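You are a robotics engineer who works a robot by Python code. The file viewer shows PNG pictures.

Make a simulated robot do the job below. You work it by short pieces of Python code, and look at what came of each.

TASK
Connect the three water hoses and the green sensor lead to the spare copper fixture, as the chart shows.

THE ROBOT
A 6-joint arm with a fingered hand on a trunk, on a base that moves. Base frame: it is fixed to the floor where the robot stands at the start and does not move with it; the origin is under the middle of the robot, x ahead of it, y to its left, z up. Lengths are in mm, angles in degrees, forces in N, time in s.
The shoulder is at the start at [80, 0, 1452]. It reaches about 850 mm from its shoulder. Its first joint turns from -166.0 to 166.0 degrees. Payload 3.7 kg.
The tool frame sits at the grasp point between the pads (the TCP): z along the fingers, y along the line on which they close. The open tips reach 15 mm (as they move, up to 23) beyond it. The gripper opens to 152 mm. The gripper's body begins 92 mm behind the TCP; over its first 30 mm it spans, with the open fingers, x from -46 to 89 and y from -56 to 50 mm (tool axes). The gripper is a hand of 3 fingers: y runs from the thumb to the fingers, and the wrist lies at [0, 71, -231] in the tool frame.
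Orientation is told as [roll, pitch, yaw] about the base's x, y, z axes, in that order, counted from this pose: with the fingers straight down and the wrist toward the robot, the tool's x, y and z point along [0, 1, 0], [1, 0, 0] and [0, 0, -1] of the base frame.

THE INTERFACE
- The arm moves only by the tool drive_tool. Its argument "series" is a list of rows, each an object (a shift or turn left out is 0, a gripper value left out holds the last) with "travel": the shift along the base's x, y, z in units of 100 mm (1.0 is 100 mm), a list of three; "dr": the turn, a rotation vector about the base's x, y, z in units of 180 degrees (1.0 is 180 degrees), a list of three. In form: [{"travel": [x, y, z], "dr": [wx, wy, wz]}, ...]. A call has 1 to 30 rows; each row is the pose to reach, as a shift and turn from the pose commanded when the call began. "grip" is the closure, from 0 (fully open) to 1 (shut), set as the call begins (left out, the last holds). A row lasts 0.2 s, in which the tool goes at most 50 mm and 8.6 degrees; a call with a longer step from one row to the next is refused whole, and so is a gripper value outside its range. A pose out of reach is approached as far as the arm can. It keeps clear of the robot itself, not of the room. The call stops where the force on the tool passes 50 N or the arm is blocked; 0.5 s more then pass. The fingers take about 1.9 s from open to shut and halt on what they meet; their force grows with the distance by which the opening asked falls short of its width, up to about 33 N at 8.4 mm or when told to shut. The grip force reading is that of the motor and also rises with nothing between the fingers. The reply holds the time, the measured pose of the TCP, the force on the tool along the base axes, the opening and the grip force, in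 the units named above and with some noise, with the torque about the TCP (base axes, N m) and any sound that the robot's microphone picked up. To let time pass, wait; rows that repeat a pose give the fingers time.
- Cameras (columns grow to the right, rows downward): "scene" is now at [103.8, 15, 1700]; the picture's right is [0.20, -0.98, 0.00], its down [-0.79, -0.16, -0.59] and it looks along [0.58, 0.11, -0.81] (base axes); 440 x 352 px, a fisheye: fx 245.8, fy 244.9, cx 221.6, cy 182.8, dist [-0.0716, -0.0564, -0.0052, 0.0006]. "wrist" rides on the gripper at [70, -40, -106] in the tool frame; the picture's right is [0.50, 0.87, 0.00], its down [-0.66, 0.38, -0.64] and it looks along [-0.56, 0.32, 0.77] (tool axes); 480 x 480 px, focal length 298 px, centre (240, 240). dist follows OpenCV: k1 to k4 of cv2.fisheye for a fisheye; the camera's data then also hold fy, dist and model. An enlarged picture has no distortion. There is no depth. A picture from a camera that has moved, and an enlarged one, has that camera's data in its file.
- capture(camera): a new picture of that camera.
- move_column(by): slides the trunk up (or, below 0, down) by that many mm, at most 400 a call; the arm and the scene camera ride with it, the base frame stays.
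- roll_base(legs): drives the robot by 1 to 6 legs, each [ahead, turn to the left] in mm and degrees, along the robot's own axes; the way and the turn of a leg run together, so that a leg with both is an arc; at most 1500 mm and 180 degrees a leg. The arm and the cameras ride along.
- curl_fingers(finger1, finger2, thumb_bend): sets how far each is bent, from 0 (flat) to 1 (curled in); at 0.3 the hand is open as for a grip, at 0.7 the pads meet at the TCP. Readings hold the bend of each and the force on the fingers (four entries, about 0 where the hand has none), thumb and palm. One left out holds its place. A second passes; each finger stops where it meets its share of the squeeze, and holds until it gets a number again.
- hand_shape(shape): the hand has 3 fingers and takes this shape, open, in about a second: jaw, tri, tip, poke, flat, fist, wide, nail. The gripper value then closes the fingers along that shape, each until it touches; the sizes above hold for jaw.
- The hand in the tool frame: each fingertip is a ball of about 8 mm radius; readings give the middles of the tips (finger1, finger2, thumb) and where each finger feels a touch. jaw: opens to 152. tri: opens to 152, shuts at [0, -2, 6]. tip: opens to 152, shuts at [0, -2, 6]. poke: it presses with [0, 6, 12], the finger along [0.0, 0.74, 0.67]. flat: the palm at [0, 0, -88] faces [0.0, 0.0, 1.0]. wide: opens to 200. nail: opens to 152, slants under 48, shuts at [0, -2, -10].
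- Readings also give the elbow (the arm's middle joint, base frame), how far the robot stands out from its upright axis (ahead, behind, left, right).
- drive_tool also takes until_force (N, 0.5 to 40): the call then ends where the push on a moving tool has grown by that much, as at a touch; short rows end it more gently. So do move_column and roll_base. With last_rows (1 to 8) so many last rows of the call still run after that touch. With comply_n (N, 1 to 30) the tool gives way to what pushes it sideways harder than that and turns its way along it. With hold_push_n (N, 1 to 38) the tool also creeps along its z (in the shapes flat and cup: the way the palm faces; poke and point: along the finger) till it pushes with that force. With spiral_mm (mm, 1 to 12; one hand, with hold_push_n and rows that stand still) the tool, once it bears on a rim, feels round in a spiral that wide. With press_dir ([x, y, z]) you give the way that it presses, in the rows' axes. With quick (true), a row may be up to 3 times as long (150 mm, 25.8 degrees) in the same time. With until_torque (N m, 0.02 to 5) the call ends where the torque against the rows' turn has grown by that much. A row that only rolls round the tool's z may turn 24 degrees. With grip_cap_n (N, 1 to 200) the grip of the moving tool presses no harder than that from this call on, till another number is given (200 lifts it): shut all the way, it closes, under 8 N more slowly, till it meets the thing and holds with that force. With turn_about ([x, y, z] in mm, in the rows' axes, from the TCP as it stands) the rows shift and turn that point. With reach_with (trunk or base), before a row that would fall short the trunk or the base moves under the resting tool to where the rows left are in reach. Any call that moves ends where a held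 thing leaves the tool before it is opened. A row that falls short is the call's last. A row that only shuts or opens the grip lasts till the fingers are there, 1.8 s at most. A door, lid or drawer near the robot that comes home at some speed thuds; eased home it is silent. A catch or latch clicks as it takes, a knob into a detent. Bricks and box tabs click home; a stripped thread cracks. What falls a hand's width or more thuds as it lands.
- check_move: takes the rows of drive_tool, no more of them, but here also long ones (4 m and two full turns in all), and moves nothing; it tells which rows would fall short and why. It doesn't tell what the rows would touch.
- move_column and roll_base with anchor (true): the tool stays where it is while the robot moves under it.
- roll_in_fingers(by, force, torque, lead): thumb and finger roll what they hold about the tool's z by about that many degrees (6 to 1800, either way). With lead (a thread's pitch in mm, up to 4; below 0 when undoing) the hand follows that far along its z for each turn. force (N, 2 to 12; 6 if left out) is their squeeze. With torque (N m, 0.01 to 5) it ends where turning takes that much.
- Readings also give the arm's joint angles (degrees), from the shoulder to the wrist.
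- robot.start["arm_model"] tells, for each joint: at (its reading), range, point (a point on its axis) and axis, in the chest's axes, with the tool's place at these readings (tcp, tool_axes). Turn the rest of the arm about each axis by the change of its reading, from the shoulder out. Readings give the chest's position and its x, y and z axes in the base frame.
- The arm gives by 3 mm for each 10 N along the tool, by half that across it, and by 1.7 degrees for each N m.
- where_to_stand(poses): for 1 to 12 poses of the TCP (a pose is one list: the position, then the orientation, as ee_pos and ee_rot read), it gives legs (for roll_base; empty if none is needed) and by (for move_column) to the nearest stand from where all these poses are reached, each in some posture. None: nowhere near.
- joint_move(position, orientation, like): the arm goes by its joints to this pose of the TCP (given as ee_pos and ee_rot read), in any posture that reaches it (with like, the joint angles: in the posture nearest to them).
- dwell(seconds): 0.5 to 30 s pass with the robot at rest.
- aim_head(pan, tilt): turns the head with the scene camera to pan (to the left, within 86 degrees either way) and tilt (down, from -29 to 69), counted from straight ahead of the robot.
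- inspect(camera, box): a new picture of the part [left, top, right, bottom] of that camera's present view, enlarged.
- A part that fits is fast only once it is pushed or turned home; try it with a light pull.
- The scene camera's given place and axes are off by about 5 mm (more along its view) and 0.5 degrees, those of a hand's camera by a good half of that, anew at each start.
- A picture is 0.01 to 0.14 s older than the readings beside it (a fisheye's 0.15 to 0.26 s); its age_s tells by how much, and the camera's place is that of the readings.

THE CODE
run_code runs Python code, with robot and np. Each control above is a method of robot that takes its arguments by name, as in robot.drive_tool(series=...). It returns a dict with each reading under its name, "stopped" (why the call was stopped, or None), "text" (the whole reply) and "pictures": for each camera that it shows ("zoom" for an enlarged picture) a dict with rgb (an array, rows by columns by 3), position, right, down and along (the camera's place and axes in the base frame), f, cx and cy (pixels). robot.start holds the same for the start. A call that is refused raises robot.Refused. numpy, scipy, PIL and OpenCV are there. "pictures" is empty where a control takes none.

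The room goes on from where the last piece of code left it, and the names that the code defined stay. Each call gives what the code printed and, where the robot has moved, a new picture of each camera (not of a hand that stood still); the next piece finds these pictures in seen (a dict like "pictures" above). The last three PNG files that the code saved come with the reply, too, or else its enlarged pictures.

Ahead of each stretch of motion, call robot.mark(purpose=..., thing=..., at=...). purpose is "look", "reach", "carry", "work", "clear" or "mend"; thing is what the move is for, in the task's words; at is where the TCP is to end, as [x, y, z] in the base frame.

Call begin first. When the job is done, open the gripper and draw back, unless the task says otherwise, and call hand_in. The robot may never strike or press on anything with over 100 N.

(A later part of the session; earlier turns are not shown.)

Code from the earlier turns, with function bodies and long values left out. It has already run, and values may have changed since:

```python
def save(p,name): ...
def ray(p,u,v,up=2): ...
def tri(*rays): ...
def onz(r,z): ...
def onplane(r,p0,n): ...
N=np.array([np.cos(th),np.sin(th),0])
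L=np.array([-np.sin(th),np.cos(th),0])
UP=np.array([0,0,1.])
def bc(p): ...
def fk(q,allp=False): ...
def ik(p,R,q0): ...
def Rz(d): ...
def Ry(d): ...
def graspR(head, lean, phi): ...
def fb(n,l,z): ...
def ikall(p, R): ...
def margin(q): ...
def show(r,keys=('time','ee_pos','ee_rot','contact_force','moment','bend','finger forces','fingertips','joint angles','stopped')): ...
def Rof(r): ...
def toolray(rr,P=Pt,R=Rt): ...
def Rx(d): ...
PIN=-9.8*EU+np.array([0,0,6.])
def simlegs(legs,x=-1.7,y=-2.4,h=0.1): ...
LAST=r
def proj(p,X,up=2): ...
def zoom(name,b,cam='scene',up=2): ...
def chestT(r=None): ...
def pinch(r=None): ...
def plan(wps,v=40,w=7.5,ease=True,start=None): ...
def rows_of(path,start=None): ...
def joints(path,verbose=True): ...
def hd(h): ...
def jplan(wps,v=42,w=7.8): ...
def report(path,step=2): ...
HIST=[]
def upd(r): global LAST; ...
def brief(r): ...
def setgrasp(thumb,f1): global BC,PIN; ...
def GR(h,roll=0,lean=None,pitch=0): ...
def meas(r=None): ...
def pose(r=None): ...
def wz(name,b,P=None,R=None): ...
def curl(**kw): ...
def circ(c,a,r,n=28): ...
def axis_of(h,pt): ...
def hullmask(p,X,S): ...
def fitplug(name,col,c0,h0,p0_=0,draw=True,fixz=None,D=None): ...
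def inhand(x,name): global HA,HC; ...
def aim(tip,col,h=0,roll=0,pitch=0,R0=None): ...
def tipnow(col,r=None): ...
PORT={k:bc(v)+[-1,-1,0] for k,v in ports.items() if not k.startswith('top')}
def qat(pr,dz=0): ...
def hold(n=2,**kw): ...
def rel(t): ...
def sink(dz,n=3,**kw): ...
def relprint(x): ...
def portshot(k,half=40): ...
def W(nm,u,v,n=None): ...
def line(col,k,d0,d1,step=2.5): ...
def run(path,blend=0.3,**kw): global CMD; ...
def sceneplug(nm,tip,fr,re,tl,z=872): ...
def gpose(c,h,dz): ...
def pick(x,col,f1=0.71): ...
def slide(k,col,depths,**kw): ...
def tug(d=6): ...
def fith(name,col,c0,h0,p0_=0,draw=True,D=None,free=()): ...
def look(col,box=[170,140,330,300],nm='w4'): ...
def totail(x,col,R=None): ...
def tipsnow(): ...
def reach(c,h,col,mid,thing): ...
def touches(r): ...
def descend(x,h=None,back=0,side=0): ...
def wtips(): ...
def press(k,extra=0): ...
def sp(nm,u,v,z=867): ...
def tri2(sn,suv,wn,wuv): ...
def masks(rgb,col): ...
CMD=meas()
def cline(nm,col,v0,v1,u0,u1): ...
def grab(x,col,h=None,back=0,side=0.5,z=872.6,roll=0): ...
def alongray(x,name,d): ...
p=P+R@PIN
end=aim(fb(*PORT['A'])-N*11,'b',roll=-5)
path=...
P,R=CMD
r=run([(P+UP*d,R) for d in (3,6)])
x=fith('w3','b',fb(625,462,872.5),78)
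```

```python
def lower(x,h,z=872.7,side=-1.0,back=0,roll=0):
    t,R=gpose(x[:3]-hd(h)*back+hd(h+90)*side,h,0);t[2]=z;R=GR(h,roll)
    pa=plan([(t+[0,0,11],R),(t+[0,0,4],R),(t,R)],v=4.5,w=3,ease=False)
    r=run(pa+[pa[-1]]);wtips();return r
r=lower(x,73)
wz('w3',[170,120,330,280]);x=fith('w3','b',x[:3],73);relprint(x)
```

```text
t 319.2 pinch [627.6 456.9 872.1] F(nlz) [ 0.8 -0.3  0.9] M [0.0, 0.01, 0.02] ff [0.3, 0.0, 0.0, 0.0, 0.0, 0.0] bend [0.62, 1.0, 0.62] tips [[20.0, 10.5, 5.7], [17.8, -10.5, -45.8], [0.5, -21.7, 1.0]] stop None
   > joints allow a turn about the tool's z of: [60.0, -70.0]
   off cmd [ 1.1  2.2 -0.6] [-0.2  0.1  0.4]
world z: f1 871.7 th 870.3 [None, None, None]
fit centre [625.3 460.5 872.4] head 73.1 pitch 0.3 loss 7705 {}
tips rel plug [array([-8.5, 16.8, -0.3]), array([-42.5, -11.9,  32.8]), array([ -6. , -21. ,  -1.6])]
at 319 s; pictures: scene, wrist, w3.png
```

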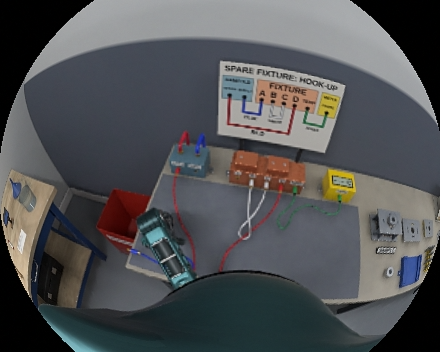

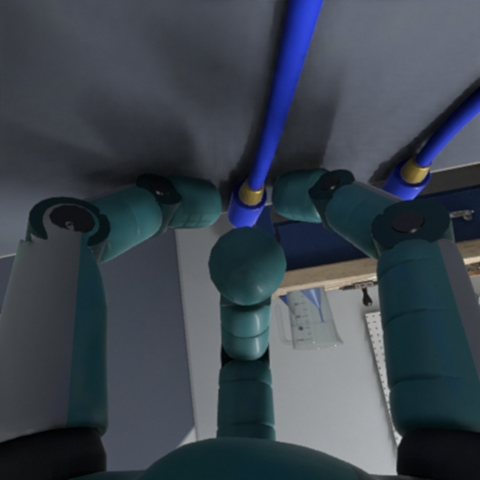

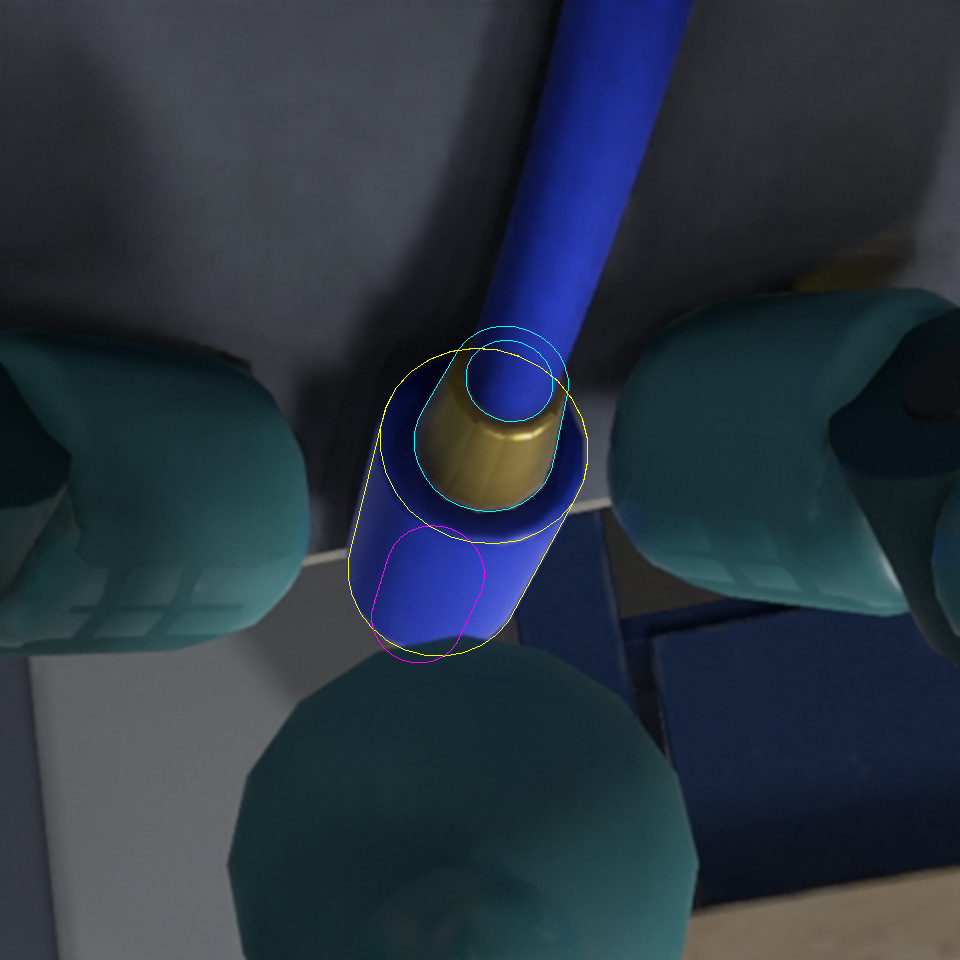

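```python
def shut(x,col,f1=0.712,th=0.62):
    r=curl(finger1=f1,thumb_bend=th);wtips()
    if r['finger forces'][0]<1 and r['bend'][0]<0.69: r=curl(finger1=f1,thumb_bend=th);wtips()
    wz('w4',[170,120,330,280]);x=fith('w4',col,x[:3]+hd(x[3]-90)*4,x[3]-8);relprint(x);inhand(x,'w4');return x
x=shut(x,'b')
```

```text
t 320.5 pinch [627.5 457.  872. ] F(nlz) [ 0.  -0.2  0.7] M [-0.02, 0.0, -0.02] ff [1.9, 0.0, 0.1, 0.0, 1.8, 0.0] bend [0.67, 1.0, 0.6] tips [[10.0, 6.3, 7.7], [17.8, -10.5, -45.8], [0.5, -18.6, -2.6]] stop None
   > touch: [[9.4, -0.1, 9.1], -, [5.0, -14.3, 4.6]]
world z: f1 872.6 th 874.4 [array([-0.6, -6.4,  1.4]), None, array([4.5, 4.3, 7.2])]
fit centre [630.5 459.8 872.7] head 69.7 pitch -0.7 loss 5983 {}
tips rel plug [array([-2.6, 13.9,  0.4]), array([-43.4,  -9.4,  32.5]), array([ -7.1, -14.3,   2.2])]
in hand: off [ 5.3 -2.3  0.2] yaw -3.5 pitch -0.6
at 320 s; pictures: scene, wrist, w4.png
```

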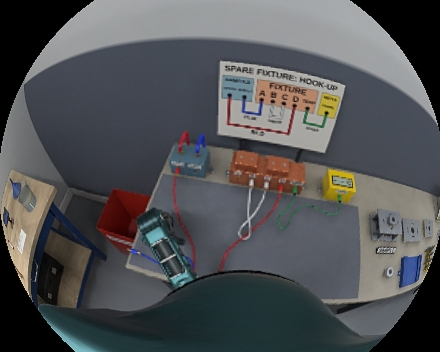

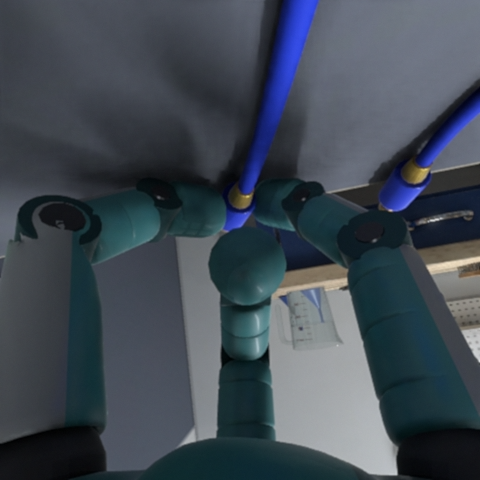

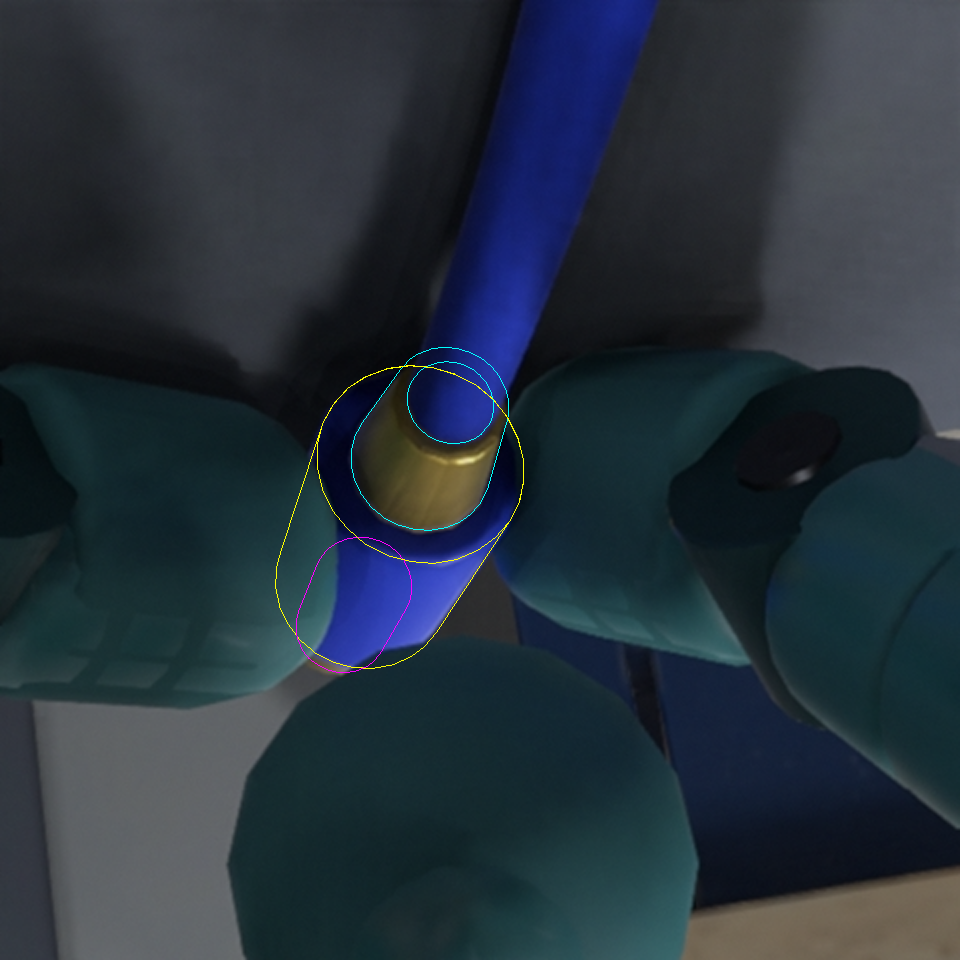

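```python
import inspect as _i
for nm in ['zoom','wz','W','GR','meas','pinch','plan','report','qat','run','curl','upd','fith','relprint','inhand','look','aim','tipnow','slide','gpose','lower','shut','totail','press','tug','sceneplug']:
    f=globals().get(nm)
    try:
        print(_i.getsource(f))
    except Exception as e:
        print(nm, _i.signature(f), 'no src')
```

```text
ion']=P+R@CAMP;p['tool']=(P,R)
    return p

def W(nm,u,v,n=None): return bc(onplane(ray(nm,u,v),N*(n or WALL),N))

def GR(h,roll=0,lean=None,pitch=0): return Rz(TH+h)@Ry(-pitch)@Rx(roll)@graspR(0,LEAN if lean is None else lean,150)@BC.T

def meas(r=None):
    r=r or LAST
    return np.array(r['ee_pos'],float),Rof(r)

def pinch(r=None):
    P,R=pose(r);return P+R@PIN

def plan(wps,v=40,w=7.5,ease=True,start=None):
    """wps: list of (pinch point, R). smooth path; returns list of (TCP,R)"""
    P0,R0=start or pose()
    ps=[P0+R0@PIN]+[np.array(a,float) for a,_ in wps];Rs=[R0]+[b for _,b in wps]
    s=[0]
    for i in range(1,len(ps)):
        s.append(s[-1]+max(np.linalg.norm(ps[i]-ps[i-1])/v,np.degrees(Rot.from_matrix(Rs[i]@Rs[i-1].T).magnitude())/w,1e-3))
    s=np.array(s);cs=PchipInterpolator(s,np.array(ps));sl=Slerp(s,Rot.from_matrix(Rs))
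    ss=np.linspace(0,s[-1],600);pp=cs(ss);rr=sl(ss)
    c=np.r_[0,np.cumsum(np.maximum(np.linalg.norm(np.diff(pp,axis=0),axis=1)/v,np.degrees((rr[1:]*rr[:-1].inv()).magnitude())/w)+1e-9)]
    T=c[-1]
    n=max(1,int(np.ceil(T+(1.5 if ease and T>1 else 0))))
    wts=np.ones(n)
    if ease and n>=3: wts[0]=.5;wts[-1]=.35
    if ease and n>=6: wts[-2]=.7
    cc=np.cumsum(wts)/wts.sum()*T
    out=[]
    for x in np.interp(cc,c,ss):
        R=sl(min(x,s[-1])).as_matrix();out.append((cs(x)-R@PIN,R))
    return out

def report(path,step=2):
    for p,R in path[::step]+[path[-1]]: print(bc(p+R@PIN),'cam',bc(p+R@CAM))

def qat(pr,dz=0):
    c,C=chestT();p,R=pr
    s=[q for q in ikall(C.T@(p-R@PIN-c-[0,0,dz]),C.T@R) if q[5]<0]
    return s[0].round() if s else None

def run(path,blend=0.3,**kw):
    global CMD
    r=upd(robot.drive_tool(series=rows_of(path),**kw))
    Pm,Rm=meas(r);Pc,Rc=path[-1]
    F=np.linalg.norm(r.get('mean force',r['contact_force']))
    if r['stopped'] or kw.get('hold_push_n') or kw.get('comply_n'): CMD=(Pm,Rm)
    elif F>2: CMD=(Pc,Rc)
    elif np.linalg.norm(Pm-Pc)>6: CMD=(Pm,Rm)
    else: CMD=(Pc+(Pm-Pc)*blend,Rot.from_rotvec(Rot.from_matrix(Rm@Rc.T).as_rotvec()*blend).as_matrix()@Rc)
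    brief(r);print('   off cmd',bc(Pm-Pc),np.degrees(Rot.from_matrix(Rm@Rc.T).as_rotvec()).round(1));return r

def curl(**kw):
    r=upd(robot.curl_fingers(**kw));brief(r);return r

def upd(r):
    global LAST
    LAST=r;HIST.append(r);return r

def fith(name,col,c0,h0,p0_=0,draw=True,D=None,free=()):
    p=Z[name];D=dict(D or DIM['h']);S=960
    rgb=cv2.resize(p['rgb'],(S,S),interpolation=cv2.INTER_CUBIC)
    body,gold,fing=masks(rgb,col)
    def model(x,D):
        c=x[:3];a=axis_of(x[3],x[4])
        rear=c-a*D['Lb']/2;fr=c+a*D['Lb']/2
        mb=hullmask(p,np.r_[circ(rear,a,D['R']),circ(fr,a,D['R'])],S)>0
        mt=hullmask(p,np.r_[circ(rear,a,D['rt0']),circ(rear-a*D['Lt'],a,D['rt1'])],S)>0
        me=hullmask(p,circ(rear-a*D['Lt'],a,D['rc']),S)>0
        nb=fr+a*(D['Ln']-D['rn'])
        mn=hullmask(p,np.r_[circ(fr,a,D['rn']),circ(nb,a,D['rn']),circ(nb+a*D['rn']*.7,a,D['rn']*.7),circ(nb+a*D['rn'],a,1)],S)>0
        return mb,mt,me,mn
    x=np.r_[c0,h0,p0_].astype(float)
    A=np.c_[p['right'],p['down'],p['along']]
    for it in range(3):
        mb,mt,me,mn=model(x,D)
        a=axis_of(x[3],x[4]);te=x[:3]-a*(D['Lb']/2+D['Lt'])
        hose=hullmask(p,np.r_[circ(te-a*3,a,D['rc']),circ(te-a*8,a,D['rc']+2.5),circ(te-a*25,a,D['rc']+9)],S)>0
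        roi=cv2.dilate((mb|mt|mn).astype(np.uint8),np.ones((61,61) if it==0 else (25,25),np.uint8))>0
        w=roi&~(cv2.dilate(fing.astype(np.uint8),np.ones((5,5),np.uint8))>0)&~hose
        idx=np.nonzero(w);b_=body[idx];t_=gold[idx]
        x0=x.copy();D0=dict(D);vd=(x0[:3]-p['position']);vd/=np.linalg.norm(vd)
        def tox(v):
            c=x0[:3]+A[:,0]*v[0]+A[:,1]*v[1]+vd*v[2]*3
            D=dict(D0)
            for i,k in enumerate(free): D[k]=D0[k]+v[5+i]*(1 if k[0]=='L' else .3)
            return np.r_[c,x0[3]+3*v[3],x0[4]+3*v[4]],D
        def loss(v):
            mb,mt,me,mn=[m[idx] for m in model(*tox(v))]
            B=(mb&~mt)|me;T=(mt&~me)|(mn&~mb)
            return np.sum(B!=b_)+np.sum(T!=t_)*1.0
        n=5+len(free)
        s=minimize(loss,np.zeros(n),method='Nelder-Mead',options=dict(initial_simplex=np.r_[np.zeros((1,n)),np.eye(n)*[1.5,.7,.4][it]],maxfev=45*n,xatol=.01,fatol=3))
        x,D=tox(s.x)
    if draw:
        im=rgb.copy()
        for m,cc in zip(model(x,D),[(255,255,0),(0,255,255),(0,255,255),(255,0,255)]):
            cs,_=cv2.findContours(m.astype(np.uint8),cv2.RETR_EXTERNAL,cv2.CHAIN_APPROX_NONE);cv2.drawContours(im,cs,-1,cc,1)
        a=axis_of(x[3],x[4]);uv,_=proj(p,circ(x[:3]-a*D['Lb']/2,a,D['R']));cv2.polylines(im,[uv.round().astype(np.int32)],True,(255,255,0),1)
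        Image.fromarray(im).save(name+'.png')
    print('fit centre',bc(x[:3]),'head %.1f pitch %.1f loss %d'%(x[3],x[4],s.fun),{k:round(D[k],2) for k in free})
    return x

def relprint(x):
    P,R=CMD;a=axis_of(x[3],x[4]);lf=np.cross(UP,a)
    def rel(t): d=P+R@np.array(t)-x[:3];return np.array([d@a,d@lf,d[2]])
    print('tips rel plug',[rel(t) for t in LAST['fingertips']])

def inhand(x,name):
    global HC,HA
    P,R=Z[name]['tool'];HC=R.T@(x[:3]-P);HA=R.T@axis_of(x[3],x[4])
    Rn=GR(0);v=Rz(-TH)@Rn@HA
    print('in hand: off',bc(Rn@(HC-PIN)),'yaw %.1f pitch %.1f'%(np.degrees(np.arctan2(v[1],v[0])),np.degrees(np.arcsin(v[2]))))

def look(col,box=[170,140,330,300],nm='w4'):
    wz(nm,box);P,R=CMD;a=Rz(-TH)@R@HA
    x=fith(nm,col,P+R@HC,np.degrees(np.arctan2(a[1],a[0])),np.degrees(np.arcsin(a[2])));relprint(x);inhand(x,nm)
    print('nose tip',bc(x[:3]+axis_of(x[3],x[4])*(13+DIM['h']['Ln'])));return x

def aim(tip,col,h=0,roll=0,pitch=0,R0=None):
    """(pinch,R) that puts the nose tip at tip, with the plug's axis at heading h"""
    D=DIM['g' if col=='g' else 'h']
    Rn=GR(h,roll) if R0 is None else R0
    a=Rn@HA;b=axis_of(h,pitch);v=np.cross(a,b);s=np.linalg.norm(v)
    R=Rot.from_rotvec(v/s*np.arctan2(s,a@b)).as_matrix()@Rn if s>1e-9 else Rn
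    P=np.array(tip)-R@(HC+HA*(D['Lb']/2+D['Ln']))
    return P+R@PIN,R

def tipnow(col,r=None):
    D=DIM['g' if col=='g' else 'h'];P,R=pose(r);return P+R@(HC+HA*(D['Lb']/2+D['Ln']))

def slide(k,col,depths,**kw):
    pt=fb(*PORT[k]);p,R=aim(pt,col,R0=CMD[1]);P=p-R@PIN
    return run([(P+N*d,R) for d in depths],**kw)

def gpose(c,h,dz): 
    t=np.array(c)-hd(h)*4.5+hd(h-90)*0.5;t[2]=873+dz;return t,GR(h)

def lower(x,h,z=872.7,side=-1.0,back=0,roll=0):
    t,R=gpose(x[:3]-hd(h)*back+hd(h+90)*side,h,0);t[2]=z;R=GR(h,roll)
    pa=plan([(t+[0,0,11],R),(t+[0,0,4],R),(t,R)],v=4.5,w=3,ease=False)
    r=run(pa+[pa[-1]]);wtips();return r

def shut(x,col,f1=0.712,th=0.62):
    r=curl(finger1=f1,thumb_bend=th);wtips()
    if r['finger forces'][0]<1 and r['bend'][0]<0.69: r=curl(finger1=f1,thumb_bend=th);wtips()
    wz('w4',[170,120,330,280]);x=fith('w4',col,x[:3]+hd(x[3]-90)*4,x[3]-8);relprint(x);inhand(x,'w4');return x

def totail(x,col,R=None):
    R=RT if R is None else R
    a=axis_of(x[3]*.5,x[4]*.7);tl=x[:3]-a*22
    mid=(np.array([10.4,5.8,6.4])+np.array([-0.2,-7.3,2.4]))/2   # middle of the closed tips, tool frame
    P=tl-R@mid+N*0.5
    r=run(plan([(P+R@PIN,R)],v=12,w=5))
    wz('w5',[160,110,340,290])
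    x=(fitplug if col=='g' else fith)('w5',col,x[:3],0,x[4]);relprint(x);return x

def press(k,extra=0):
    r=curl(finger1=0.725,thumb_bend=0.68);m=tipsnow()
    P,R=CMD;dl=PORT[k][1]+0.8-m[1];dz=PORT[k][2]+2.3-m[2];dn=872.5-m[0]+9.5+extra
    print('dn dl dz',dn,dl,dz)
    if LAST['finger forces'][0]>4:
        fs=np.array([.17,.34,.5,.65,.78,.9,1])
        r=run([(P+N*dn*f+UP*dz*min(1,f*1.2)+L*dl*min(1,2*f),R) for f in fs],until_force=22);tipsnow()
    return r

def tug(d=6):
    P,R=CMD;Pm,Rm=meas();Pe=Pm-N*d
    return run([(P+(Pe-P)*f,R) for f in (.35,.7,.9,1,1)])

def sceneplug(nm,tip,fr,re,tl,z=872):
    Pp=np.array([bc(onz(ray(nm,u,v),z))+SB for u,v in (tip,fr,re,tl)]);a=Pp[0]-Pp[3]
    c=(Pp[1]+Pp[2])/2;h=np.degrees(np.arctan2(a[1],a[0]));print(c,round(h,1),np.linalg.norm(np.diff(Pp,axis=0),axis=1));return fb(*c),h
at 320 s; pictures: none, as the robot has not moved
```

```python
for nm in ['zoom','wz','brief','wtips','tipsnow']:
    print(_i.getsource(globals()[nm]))
wz('w4',[150,100,350,300])
zoom('s1','scene',[60,40,300,232]) if 'cam' in str(_i.signature(zoom)) else None
print(LAST['text'])
print(x, bc(x[:3]))
```

```text
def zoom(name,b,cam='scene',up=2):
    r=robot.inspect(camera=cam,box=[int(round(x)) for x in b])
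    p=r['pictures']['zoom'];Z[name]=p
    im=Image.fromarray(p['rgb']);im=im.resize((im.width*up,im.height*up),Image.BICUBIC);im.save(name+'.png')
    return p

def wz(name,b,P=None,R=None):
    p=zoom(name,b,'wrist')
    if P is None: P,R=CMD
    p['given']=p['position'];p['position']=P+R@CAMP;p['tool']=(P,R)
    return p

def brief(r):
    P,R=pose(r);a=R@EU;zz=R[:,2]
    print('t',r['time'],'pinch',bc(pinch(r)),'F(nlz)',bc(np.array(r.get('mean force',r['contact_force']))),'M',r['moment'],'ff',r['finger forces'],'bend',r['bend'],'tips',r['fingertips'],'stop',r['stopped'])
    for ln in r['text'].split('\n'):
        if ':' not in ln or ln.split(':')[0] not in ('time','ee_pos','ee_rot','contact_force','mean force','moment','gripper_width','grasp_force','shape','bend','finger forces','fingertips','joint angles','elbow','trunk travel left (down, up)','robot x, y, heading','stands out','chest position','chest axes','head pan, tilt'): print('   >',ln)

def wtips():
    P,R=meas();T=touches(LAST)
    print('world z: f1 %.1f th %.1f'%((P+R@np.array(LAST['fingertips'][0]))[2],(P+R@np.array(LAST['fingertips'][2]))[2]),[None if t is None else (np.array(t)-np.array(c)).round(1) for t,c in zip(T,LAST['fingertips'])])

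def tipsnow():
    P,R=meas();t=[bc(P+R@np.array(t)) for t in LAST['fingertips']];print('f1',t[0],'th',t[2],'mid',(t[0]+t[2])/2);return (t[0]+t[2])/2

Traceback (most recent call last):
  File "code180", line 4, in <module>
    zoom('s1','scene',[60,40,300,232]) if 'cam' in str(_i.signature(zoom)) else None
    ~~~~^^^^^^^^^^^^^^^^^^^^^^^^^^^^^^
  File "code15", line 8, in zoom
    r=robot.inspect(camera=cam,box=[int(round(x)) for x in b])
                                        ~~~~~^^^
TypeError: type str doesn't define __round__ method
at 320 s; pictures: w4.png
```

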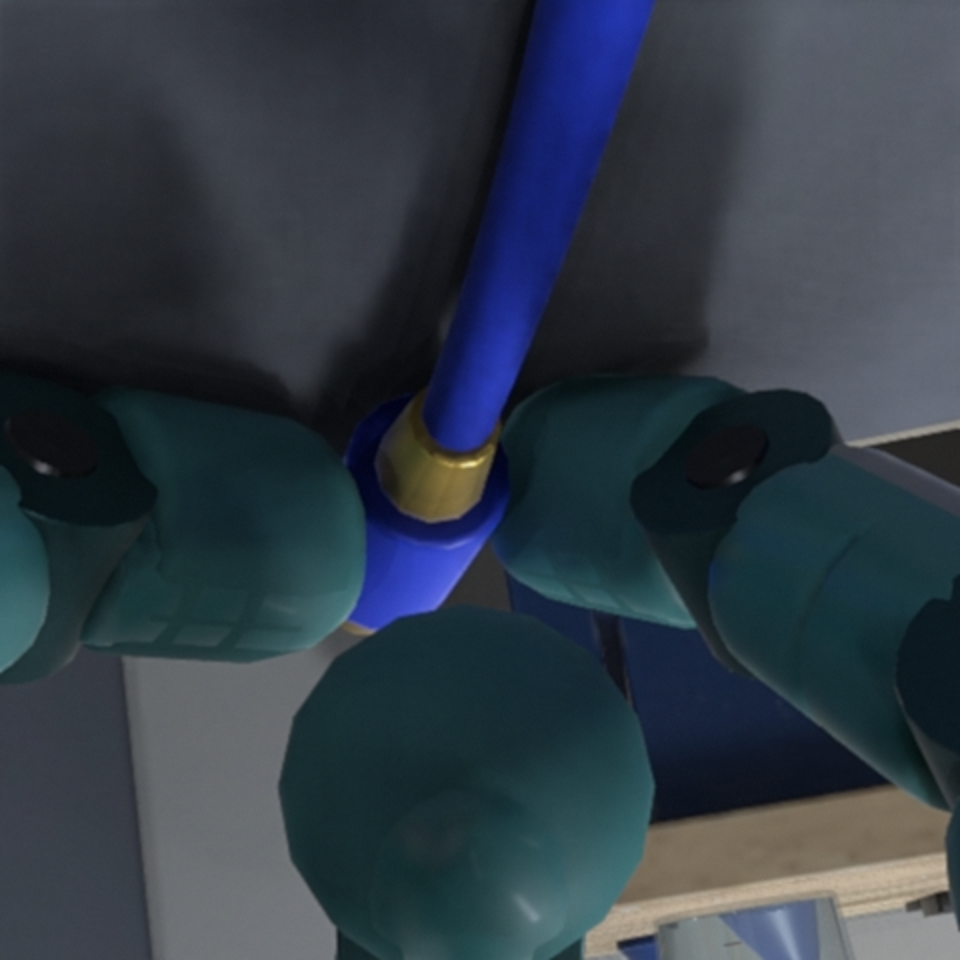

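```python
zoom('s1',[0,0,440,352])
print(LAST['text'])
print(x, bc(x[:3]))
for r in HIST[-14:]:
    print(r['time'],bc(pinch(r)),r['bend'],r['finger forces'],bc(np.array(r.get('mean force',r['contact_force']))),r['fingertips'][0],r['fingertips'][2])
```

```text
time: 320.5
ee_pos: [535.2, 567.6, 880.4]
ee_rot: [-28.5, -24.9, 154.4]
contact_force: [-0.6, 0.0, -0.3]
mean force: [0.05, -0.21, 0.67]
moment: [-0.02, 0.0, -0.02]
gripper_width: 14.4
grasp_force: 1.6
shape: fingers
bend: [0.67, 1.0, 0.6]
finger forces: [1.9, 0.0, 0.1, 0.0, 1.8, 0.0]
fingertips: [[10.0, 6.3, 7.7], [17.8, -10.5, -45.8], [0.5, -18.6, -2.6]]
touch: [[9.4, -0.1, 9.1], -, [5.0, -14.3, 4.6]]
joint angles: [-43.7, 7.3, 0.0, 101.0, -13.7, -83.4, -85.4]
elbow: [355.8, 246.1, 1047.0]
trunk travel left (down, up): [-740.0, 100.0]
robot x, y, heading: [232.8, 169.3, 11.1]
stands out: [432.0, 268.0, 350.0, 304.0]
chest position: [231.2, 168.6, 1378.8]
chest axes: [[0.9817, 0.1906, 0.0], [-0.1906, 0.9817, -0.0001], [0.0, 0.0001, 1.0]]
head pan, tilt: [11.3, 54.0]
[537.2 566.1 872.7  69.7  -0.7] [630.5 459.8 872.7]
301.3 [597.9 461.4 872.3] [0.67, 1.0, 0.59] [4.9, 0.1, 0.0, 0.1, 3.3, 0.0] [-0.7 -0.7  1.5] [10.9, 6.8, 7.8] [0.4, -17.7, -5.1]
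304.3 [598.7 461.5 873.2] [0.61, 1.0, 0.63] [4.3, 0.0, 0.1, 0.0, 0.1, 0.0] [ 0.8 -0.4  3.2] [21.6, 13.3, 6.7] [-0.2, -16.5, 0.1]
305.3 [600.6 462.1 872.8] [0.59, 1.0, 0.6] [1.0, 0.1, 0.0, 0.1, 0.0, 0.1] [-0.1  0.5  1.4] [24.9, 14.7, 5.2] [-0.1, -20.4, -1.2]
306.4 [600.6 465.5 874.2] [0.63, 1.0, 0.6] [0.0, 0.0, 0.1, 0.0, 0.1, 0.0] [-0.5 -0.3  0.8] [18.7, 11.1, 6.1] [0.7, -22.9, 0.7]
307.6 [600.5 465.3 874.1] [0.73, 1.0, 0.59] [10.3, 0.0, 0.0, 0.0, 10.2, 0.0] [-0.2 -0.1  0.3] [1.5, -0.2, 2.1] [0.3, -23.4, -1.0]
310.0 [600.4 464.3 886.5] [0.71, 1.0, 0.63] [4.5, 0.0, 0.0, 0.0, 4.8, 0.0] [-0.6  0.1  0. ] [3.2, 1.8, 5.8] [0.1, -19.6, 1.5]
311.1 [600.1 464.2 886.4] [0.62, 1.0, 0.6] [0.1, 0.1, 0.0, 0.0, 0.0, 0.0] [ 0.1  0.  -0.1] [20.1, 12.3, 7.4] [0.5, -23.1, 0.9]
312.9 [604.8 465.7 873.7] [0.62, 1.0, 0.6] [0.0, 0.0, 0.0, 0.0, 0.0, 0.0] [ 0.4  0.  -0.2] [20.1, 12.0, 6.3] [0.5, -23.1, 0.9]
314.2 [604.8 465.8 873.9] [0.73, 1.0, 0.59] [6.9, 0.1, 0.0, 0.1, 7.2, 0.0] [ 0.  -0.4 -0.1] [3.1, 1.8, 1.9] [-0.5, -21.6, -1.2]
315.6 [615.5 455.4 882. ] [0.72, 1.0, 0.63] [0.0, 0.0, 0.1, 0.0, 1.5, 0.0] [0.  0.2 1.1] [3.8, 2.0, 4.1] [-0.1, -17.4, -0.1]
316.6 [615.6 456.5 888.3] [0.72, 1.0, 0.62] [0.0, 0.1, 0.1, 0.1, 0.0, 0.0] [ 1.1 -0.7  0.5] [3.8, 2.0, 4.1] [-0.3, -19.0, 1.0]
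317.5 [615.7 456.7 888.2] [0.62, 1.0, 0.62] [0.0, 0.0, 0.0, 0.1, 0.1, 0.0] [-0.2  0.4  0.2] [20.0, 10.5, 5.7] [0.5, -21.7, 1.0]
319.2 [627.6 456.9 872.1] [0.62, 1.0, 0.62] [0.3, 0.0, 0.0, 0.0, 0.0, 0.0] [ 0.8 -0.3  0.9] [20.0, 10.5, 5.7] [0.5, -21.7, 1.0]
320.5 [627.5 457.  872. ] [0.67, 1.0, 0.6] [1.9, 0.0, 0.1, 0.0, 1.8, 0.0] [ 0.  -0.2  0.7] [10.0, 6.3, 7.7] [0.5, -18.6, -2.6]
at 320 s; pictures: s1.png
```

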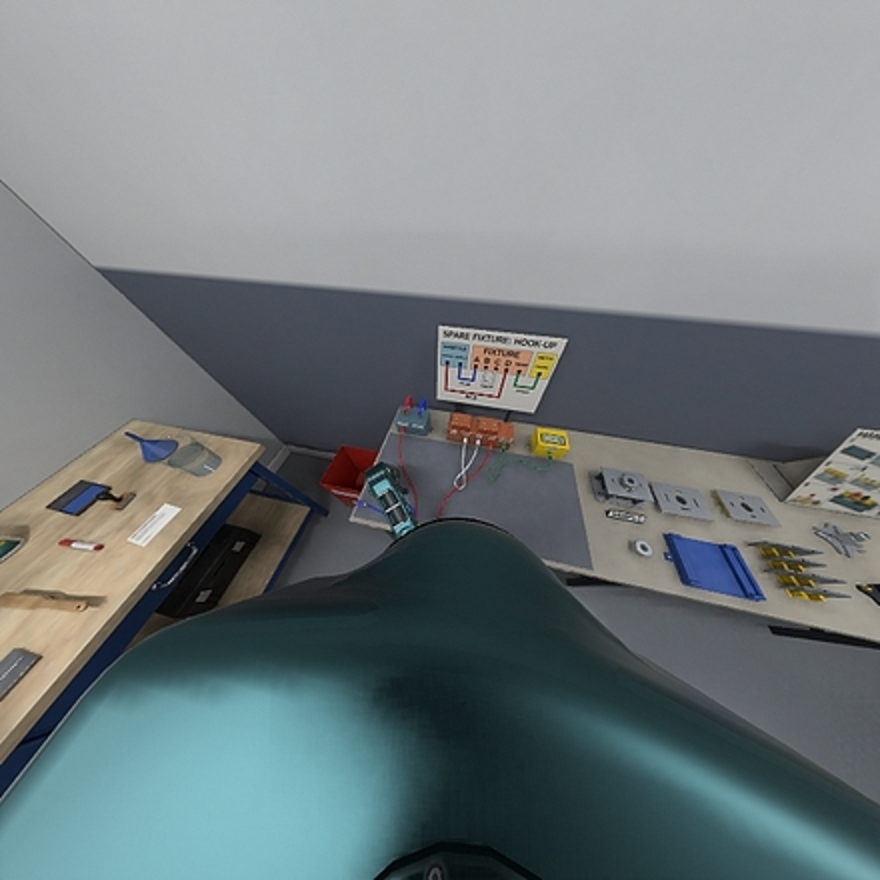

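```python
for r in HIST:
    if 'bend' in r and r['time']>150 and r.get('shape')=='fingers':
        print(r['time'],bc(pinch(r)),r['bend'][0],r['bend'][2],r['finger forces'][0],r['finger forces'][4],bc(np.array(r.get('mean force',r['contact_force']))),r['fingertips'][0],r['fingertips'][2])
```

```text
.72 0.59 9.1 9.4 [-0.  -0.2  0.1] [3.2, 2.2, 4.0] [-0.4, -20.5, -1.7]
176.0 [708.9 225.4 880.2] 0.66 0.63 8.0 8.0 [ 0.  -0.3  0. ] [12.9, 7.0, 7.0] [-0.3, -15.0, -0.9]
181.1 [860.3 414.8 902.9] 0.66 0.63 8.0 8.4 [-0.2  0.2  0.5] [12.9, 7.0, 7.0] [-0.3, -15.0, -0.9]
183.2 [878.2 415.5 904.6] 0.66 0.63 7.4 8.5 [-2.7 -1.2 -0.9] [12.9, 7.0, 7.0] [-0.3, -15.0, -0.9]
184.8 [880.7 414.3 902.4] 0.66 0.63 7.2 8.3 [-4.1 -0.9 -0.4] [12.9, 7.0, 7.0] [-0.3, -15.0, -0.9]
186.0 [881.3 415.2 903.5] 0.62 0.6 0.0 0.1 [-0.5 -0.3  0.1] [20.8, 12.3, 5.8] [0.0, -23.3, 1.0]
187.2 [861.6 413.4 899.3] 0.62 0.6 0.0 0.0 [ 0.5 -0.1  0.3] [20.8, 12.3, 5.8] [-0.4, -22.3, 0.4]
188.4 [860.4 412.4 900.1] 0.67 0.69 7.9 11.1 [-1.4 -1.2  0.2] [11.0, 6.1, 7.2] [0.6, -8.7, 1.9]
190.1 [873.4 415.6 901.8] 0.68 0.68 6.6 15.3 [-14.6  -3.    0. ] [11.0, 6.1, 7.2] [-0.3, -8.6, 2.2]
191.2 [871.7 414.7 902.8] 0.68 0.68 6.9 12.3 [ 2.1 -1.9 -0.7] [9.7, 5.8, 7.3] [-0.3, -8.6, 2.2]
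192.1 [870.  414.5 902.1] 0.68 0.68 6.8 11.1 [ 6.9 -1.8 -0.8] [9.7, 5.8, 7.3] [-0.3, -8.6, 2.2]
193.1 [865.4 416.2 903.1] 0.61 0.61 0.0 0.0 [ 1.9 -0.2 -0. ] [22.0, 13.1, 6.1] [-0.2, -22.3, 1.1]
196.4 [616.4 238.4 911. ] 0.61 0.61 0.1 0.1 [0.6 0.3 0.1] [22.0, 13.1, 6.1] [-0.2, -22.3, 1.1]
197.3 [616.4 238.5 911.1] 0.63 0.61 0.1 0.0 [-0.1 -0.   0.2] [19.4, 11.6, 6.7] [-0.2, -22.3, 1.1]
198.6 [601.6 259.1 899. ] 0.63 0.61 0.0 0.0 [-0.4  0.8 -0.3] [19.4, 11.6, 6.7] [-0.2, -22.3, 1.1]
200.5 [600.7 260.6 883.9] 0.63 0.61 0.1 0.0 [ 0.6  0.3 -0.2] [19.4, 11.6, 6.7] [0.2, -20.8, 0.6]
201.7 [600.7 260.6 883.8] 0.71 0.6 9.8 10.3 [ 0.  -0.3  0.1] [5.3, 3.2, 5.6] [0.0, -21.2, -0.4]
206.0 [862.   82.9 900.8] 0.71 0.6 10.5 10.4 [-1.3  1.2 -0.3] [4.9, 3.2, 5.1] [0.5, -20.0, -2.0]
207.7 [862.9  81.7 903.8] 0.71 0.6 10.4 10.4 [-1.6  0.6 -0.5] [4.9, 3.2, 5.1] [0.5, -20.0, -2.0]
209.8 [879.4  80.5 903.7] 0.71 0.6 9.9 9.3 [-5.3  0.8 -0.3] [4.9, 3.2, 5.1] [0.5, -20.0, -2.0]
210.7 [881.6  79.3 905.2] 0.62 0.6 0.0 0.0 [-1.7 -0.   0. ] [20.5, 11.7, 6.1] [-0.3, -22.9, 0.8]
213.0 [861.4  74.3 900.3] 0.62 0.61 0.1 0.0 [-0.1 -0.5 -1.1] [20.5, 11.7, 6.1] [-0.4, -22.3, 1.6]
214.1 [862.   75.7 949.5] 0.62 0.61 0.0 0.0 [0.  0.1 0.9] [20.5, 11.7, 6.1] [-0.4, -22.3, 1.6]
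215.0 [861.   74.6 950.3] 0.65 0.63 0.0 0.0 [ 0.2  0.  -0.3] [16.3, 9.1, 6.8] [-0.1, -17.1, 0.7]
217.3 [607.6 231.  892.9] 0.65 0.63 0.0 0.0 [ 0.6 -0.4 -0.6] [16.3, 9.1, 6.8] [-0.1, -17.1, 0.7]
218.7 [606.9 232.6 875.6] 0.65 0.63 0.1 0.0 [ 0.7 -0.4  1.1] [16.3, 9.1, 6.8] [-0.1, -17.1, 0.7]
219.7 [606.8 232.4 875.9] 0.69 0.69 0.0 0.1 [-0.3 -0.3  0.2] [9.6, 5.0, 5.7] [-0.8, -7.8, 2.7]
220.6 [606.8 232.4 875.9] 0.69 0.7 0.1 0.0 [-0.6 -0.3 -0.1] [9.6, 5.0, 5.7] [-0.8, -7.8, 2.7]
221.5 [606.9 232.5 875.8] 0.65 0.65 0.1 0.1 [-0.1 -0.1 -0.3] [15.3, 9.1, 5.8] [-0.3, -15.3, 1.3]
222.5 [614.8 235.6 873.8] 0.65 0.65 0.1 0.0 [-0.4  0.6 -0.3] [15.3, 9.1, 5.8] [-0.3, -15.3, 1.3]
223.4 [614.6 235.4 874.2] 0.68 0.69 0.0 0.0 [-0.1 -0.3  0.3] [9.7, 6.5, 6.5] [0.4, -8.7, 3.4]
225.6 [620.  312.7 884.8] 0.68 0.69 0.0 0.0 [-0.3 -0.9 -1.3] [9.7, 6.5, 6.5] [-0.2, -8.4, 3.2]
226.5 [620.  312.9 884.6] 0.61 0.67 0.0 0.0 [-0.1 -0.  -0.1] [20.9, 11.8, 7.2] [-0.5, -10.0, 0.5]
229.4 [634.7 254.2 889.1] 0.61 0.67 0.1 0.0 [-0.3  0.9 -0.3] [22.2, 12.3, 6.4] [-0.5, -10.0, 0.5]
230.2 [634.3 254.3 889.2] 0.62 0.61 0.1 0.0 [-0.4 -0.   0.2] [20.1, 11.9, 6.1] [-0.1, -21.7, 0.1]
232.1 [636.6 257.1 873.4] 0.62 0.59 0.0 0.0 [ 0.  -0.3 -0.4] [21.9, 11.6, 6.1] [0.1, -21.0, -2.2]
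233.0 [636.2 256.7 873. ] 0.63 0.59 2.1 0.0 [-0.6 -0.7  1.5] [18.9, 10.8, 6.7] [-0.5, -20.5, -2.0]
234.3 [635.8 257.  871.4] 0.67 0.59 6.0 4.4 [-0.2 -0.4  1.5] [11.2, 6.5, 7.6] [0.4, -17.3, -5.0]
238.1 [838.  217.2 883.8] 0.63 0.64 5.1 4.6 [-0.7 -0.2 -0.5] [17.2, 9.6, 10.7] [0.5, -10.4, -2.7]
247.3 [835.5 212.2 875.8] 0.63 0.64 5.0 4.9 [ 0.3  0.2 -0.4] [17.2, 9.6, 10.7] [0.5, -10.4, -2.7]
248.2 [833.8 212.8 876. ] 0.6 0.6 0.0 0.1 [0.  0.  0.2] [23.9, 13.6, 7.9] [-0.3, -23.2, 1.3]
250.1 [834.2 125.  900.1] 0.6 0.6 0.0 0.0 [-0.  -0.8  0. ] [23.9, 13.6, 7.9] [-0.3, -23.2, 1.3]
252.0 [870.  116.4 889.8] 0.6 0.6 0.1 0.0 [1.2 0.1 0.8] [23.9, 13.6, 7.9] [-0.3, -23.2, 1.3]
252.8 [869.4 116.3 889.8] 0.62 0.6 0.0 0.0 [-0.1  0.2 -0.2] [19.7, 12.3, 6.7] [-0.3, -23.2, 1.3]
254.3 [869.2 119.5 872.1] 0.62 0.6 0.1 0.0 [-0.2  0.6  0.8] [19.7, 12.3, 6.7] [0.4, -22.3, 1.0]
255.6 [869.5 119.9 871.8] 0.7 0.6 8.9 9.8 [-0.3  0.2  0.4] [6.2, 3.7, 7.2] [-0.6, -19.5, -3.5]
258.2 [859.   79.4 901.4] 0.68 0.62 12.2 12.1 [-0.6  0.2 -0.3] [9.0, 5.0, 8.7] [0.5, -17.3, 0.5]
262.4 [880.3  78.4 901.3] 0.67 0.62 10.6 10.7 [-6.5  0.6 -1.6] [9.5, 4.8, 8.2] [0.9, -17.7, -1.4]
263.7 [884.3  78.2 904.3] 0.62 0.59 0.0 0.0 [-1.5  0.7 -0.1] [20.3, 11.1, 6.5] [-0.3, -22.5, 0.2]
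265.4 [861.4  73.4 899.5] 0.62 0.59 0.0 0.0 [-0.3  0.4  0.6] [20.0, 11.0, 5.4] [-0.3, -23.0, 1.3]
266.8 [860.8  74.9 898.7] 0.67 0.68 7.0 7.3 [-1.5  1.1 -0. ] [11.4, 6.3, 8.1] [-0.2, -7.8, 0.5]
268.4 [869.5  73.1 902.3] 0.66 0.69 9.2 14.0 [-15.6   1.   -2.9] [11.7, 6.1, 9.4] [0.0, -6.6, 0.4]
269.4 [866.8  74.3 902.3] 0.66 0.69 8.9 12.7 [ 5.  -0.6 -1.4] [11.7, 6.1, 9.4] [0.9, -6.4, 1.2]
270.3 [863.7  74.6 900.7] 0.62 0.59 0.1 0.0 [ 1.9 -0.3 -0.7] [20.5, 11.5, 6.2] [0.0, -23.5, 1.4]
272.6 [840.9 198.4 888.7] 0.62 0.6 0.0 0.0 [ 0.5 -0.2 -1.6] [20.5, 11.5, 6.2] [-0.2, -23.0, 0.3]
274.1 [841.1 200.5 872.7] 0.62 0.6 1.4 0.0 [-0.8  0.3  0.9] [20.0, 11.7, 5.4] [-0.1, -21.5, -0.2]
275.3 [841.7 200.2 871.4] 0.7 0.6 8.0 8.5 [-0.1 -0.2  0.7] [5.0, 2.4, 6.0] [0.6, -20.3, -1.4]
278.0 [860.9 135.8 901.4] 0.71 0.62 10.7 11.2 [ 0.6  0.  -0.6] [5.0, 2.4, 6.0] [0.3, -19.0, 0.4]
280.7 [881.  137.4 908. ] 0.75 0.61 3.1 0.0 [-0.7  0.5  1.7] [-3.0, -1.8, 1.5] [0.0, -20.7, -0.4]
281.8 [880.8 137.3 911.3] 0.75 0.62 0.1 0.0 [-0.1  0.   0.5] [-2.8, -2.1, 2.3] [-0.1, -17.9, 1.5]
282.9 [880.8 137.3 911.2] 0.62 0.59 0.0 0.1 [0.  0.1 0. ] [20.1, 12.5, 5.7] [-0.2, -23.9, 1.6]
284.3 [855.9 129.3 892.2] 0.62 0.6 0.0 0.1 [2.4 0.9 1.7] [20.5, 11.7, 5.8] [-0.3, -24.2, 0.7]
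290.0 [853.5 128.2 892.6] 0.68 0.68 4.3 6.3 [-1.4 -0.1  0.2] [10.2, 5.8, 7.3] [0.1, -7.6, 0.4]
291.7 [859.3 129.6 900.2] 0.68 0.68 3.9 8.5 [-10.6   0.1  -1.1] [10.2, 5.8, 7.3] [0.1, -7.6, 0.4]
293.2 [870.5 132.2 900.7] 0.68 0.68 7.0 8.9 [-12.4  -0.2   3.3] [10.2, 5.8, 7.3] [0.1, -10.6, 1.7]
294.3 [867.7 130.6 899.2] 0.68 0.67 10.3 12.5 [ 7.4 -0.5  1. ] [9.0, 5.2, 7.1] [0.6, -8.8, 0.8]
295.3 [863.4 132.1 899. ] 0.62 0.6 0.1 0.1 [ 2.2 -0.1  0.3] [21.3, 12.8, 6.1] [0.1, -22.7, 0.5]
298.5 [597.3 461.4 888. ] 0.62 0.6 0.1 0.0 [-0.8 -0.8 -0.3] [19.7, 11.2, 6.8] [0.1, -22.7, 0.5]
300.0 [598.  461.4 872.4] 0.62 0.6 1.7 0.0 [-0.1 -0.3  1.9] [19.7, 11.2, 6.8] [0.4, -21.1, -0.9]
301.3 [597.9 461.4 872.3] 0.67 0.59 4.9 3.3 [-0.7 -0.7  1.5] [10.9, 6.8, 7.8] [0.4, -17.7, -5.1]
304.3 [598.7 461.5 873.2] 0.61 0.63 4.3 0.1 [ 0.8 -0.4  3.2] [21.6, 13.3, 6.7] [-0.2, -16.5, 0.1]
305.3 [600.6 462.1 872.8] 0.59 0.6 1.0 0.0 [-0.1  0.5  1.4] [24.9, 14.7, 5.2] [-0.1, -20.4, -1.2]
306.4 [600.6 465.5 874.2] 0.63 0.6 0.0 0.1 [-0.5 -0.3  0.8] [18.7, 11.1, 6.1] [0.7, -22.9, 0.7]
307.6 [600.5 465.3 874.1] 0.73 0.59 10.3 10.2 [-0.2 -0.1  0.3] [1.5, -0.2, 2.1] [0.3, -23.4, -1.0]
310.0 [600.4 464.3 886.5] 0.71 0.63 4.5 4.8 [-0.6  0.1  0. ] [3.2, 1.8, 5.8] [0.1, -19.6, 1.5]
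311.1 [600.1 464.2 886.4] 0.62 0.6 0.1 0.0 [ 0.1  0.  -0.1] [20.1, 12.3, 7.4] [0.5, -23.1, 0.9]
312.9 [604.8 465.7 873.7] 0.62 0.6 0.0 0.0 [ 0.4  0.  -0.2] [20.1, 12.0, 6.3] [0.5, -23.1, 0.9]
314.2 [604.8 465.8 873.9] 0.73 0.59 6.9 7.2 [ 0.  -0.4 -0.1] [3.1, 1.8, 1.9] [-0.5, -21.6, -1.2]
315.6 [615.5 455.4 882. ] 0.72 0.63 0.0 1.5 [0.  0.2 1.1] [3.8, 2.0, 4.1] [-0.1, -17.4, -0.1]
316.6 [615.6 456.5 888.3] 0.72 0.62 0.0 0.0 [ 1.1 -0.7  0.5] [3.8, 2.0, 4.1] [-0.3, -19.0, 1.0]
317.5 [615.7 456.7 888.2] 0.62 0.62 0.0 0.1 [-0.2  0.4  0.2] [20.0, 10.5, 5.7] [0.5, -21.7, 1.0]
319.2 [627.6 456.9 872.1] 0.62 0.62 0.3 0.0 [ 0.8 -0.3  0.9] [20.0, 10.5, 5.7] [0.5, -21.7, 1.0]
320.5 [627.5 457.  872. ] 0.67 0.6 1.9 1.8 [ 0.  -0.2  0.7] [10.0, 6.3, 7.7] [0.5, -18.6, -2.6]
at 320 s; pictures: none, as the robot has not moved
```

```python
robot.mark(purpose='reach',thing='blue hose plug',at=[float(v) for v in CMD[0]])
r=curl(finger1=0.715,thumb_bend=0.615);wtips()
x=look('b',[170,120,330,280])
```

```text
t 321.4 pinch [627.4 457.  871.9] F(nlz) [ 0.1 -0.2  0.4] M [0.0, 0.0, 0.0] ff [6.4, 0.1, 0.1, 0.1, 6.8, 0.0] bend [0.7, 1.0, 0.6] tips [[7.2, 4.2, 5.4], [17.8, -10.5, -45.8], [0.2, -19.7, -2.0]] stop None
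   > touch: [[5.7, -2.5, 6.0], -, [4.2, -16.6, 5.1]]
world z: f1 874.6 th 873.5 [array([-1.5, -6.7,  0.6]), None, array([4. , 3.1, 7.1])]
fit centre [634.8 459.5 872.8] head 62.8 pitch -1.3 loss 6232 {}
tips rel plug [array([-5.1, 13.9,  2.5]), array([-44. , -10.6,  32.5]), array([ -6.6, -12. ,   1.4])]
in hand: off [ 6.2 -6.5  0.3] yaw -10.4 pitch -1.3
nose tip [648.3 485.7 872.1]
at 322 s; pictures: scene, wrist, w4.png
```

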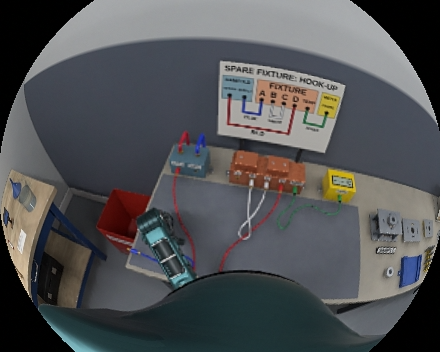

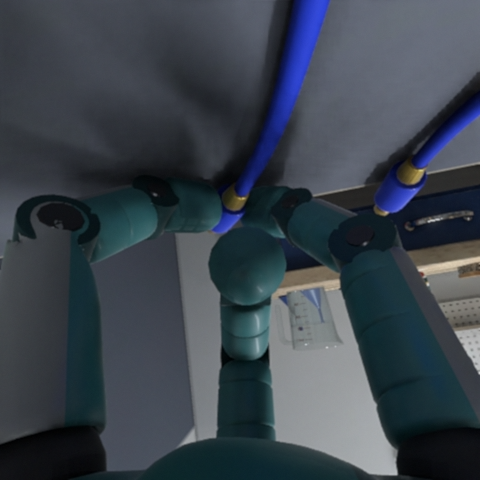

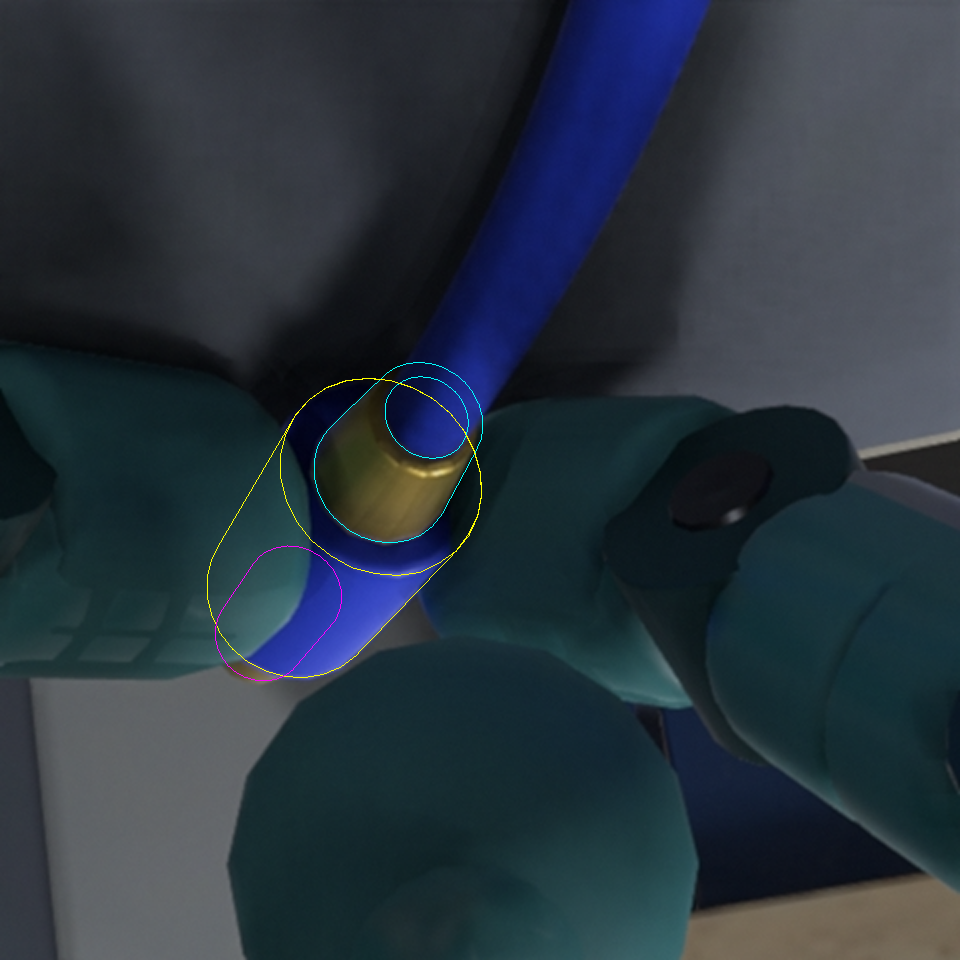

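```python
p0=pinch();R0=CMD[1]
tA=aim(fb(*PORT['A'])-N*11,'b',roll=-5)
robot.mark(purpose='carry',thing='blue hose plug to fixture port A',at=[float(v) for v in tA[0]-tA[1]@PIN])
P0=CMD[0]
st=[(P0+UP*1.5,R0),(P0+UP*4,R0),(P0+UP*7+N*2-L*1,R0)]
pa=st+plan([(fb(650,440,884),GR(68,-2)),(fb(680,412,887),GR(60,-4))],v=13,w=3.5,start=st[-1])
print(len(pa),[qat(q) for q in pa[::3]])
r=run(pa)
x=look('b',[170,120,330,280])
```

```text
10 [array([-44.,   8.,   0., 102., -14., -85., -86.]), array([-43.,   9.,   0., 103., -14., -87., -86.]), array([-41.,   9.,   0., 104., -18., -87., -82.]), array([-39.,   9.,   0., 104., -20., -88., -80.])]
t 324.0 pinch [681.  413.6 888.1] F(nlz) [ 0.2  0.5 -0.5] M [-0.01, 0.01, -0.01] ff [5.9, 0.0, 0.1, 0.0, 5.9, 0.0] bend [0.71, 1.0, 0.6] tips [[6.1, 2.5, 6.7], [17.8, -10.5, -45.8], [-0.3, -19.6, -2.9]] stop None
   > touch: [[5.4, -3.3, 5.4], -, [3.3, -16.2, 1.7]]
   > joints allow a turn about the tool's z of: [50.0, -80.0]
   off cmd [1.  1.6 1.1] [ 0.1  0.2 -0. ]
fit centre [690.5 415.1 888.3] head 45.5 pitch 3.0 loss 4571 {}
tips rel plug [array([-5.9, 12.9,  0.1]), array([-42.5, -10.7,  32.2]), array([ -6.9, -11.9,   2.8])]
in hand: off [ 7.3 -7.6  0.5] yaw -14.6 pitch 2.0
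nose tip [711.1 436.1 889.9]
at 324 s; pictures: scene, wrist, w4.png
```

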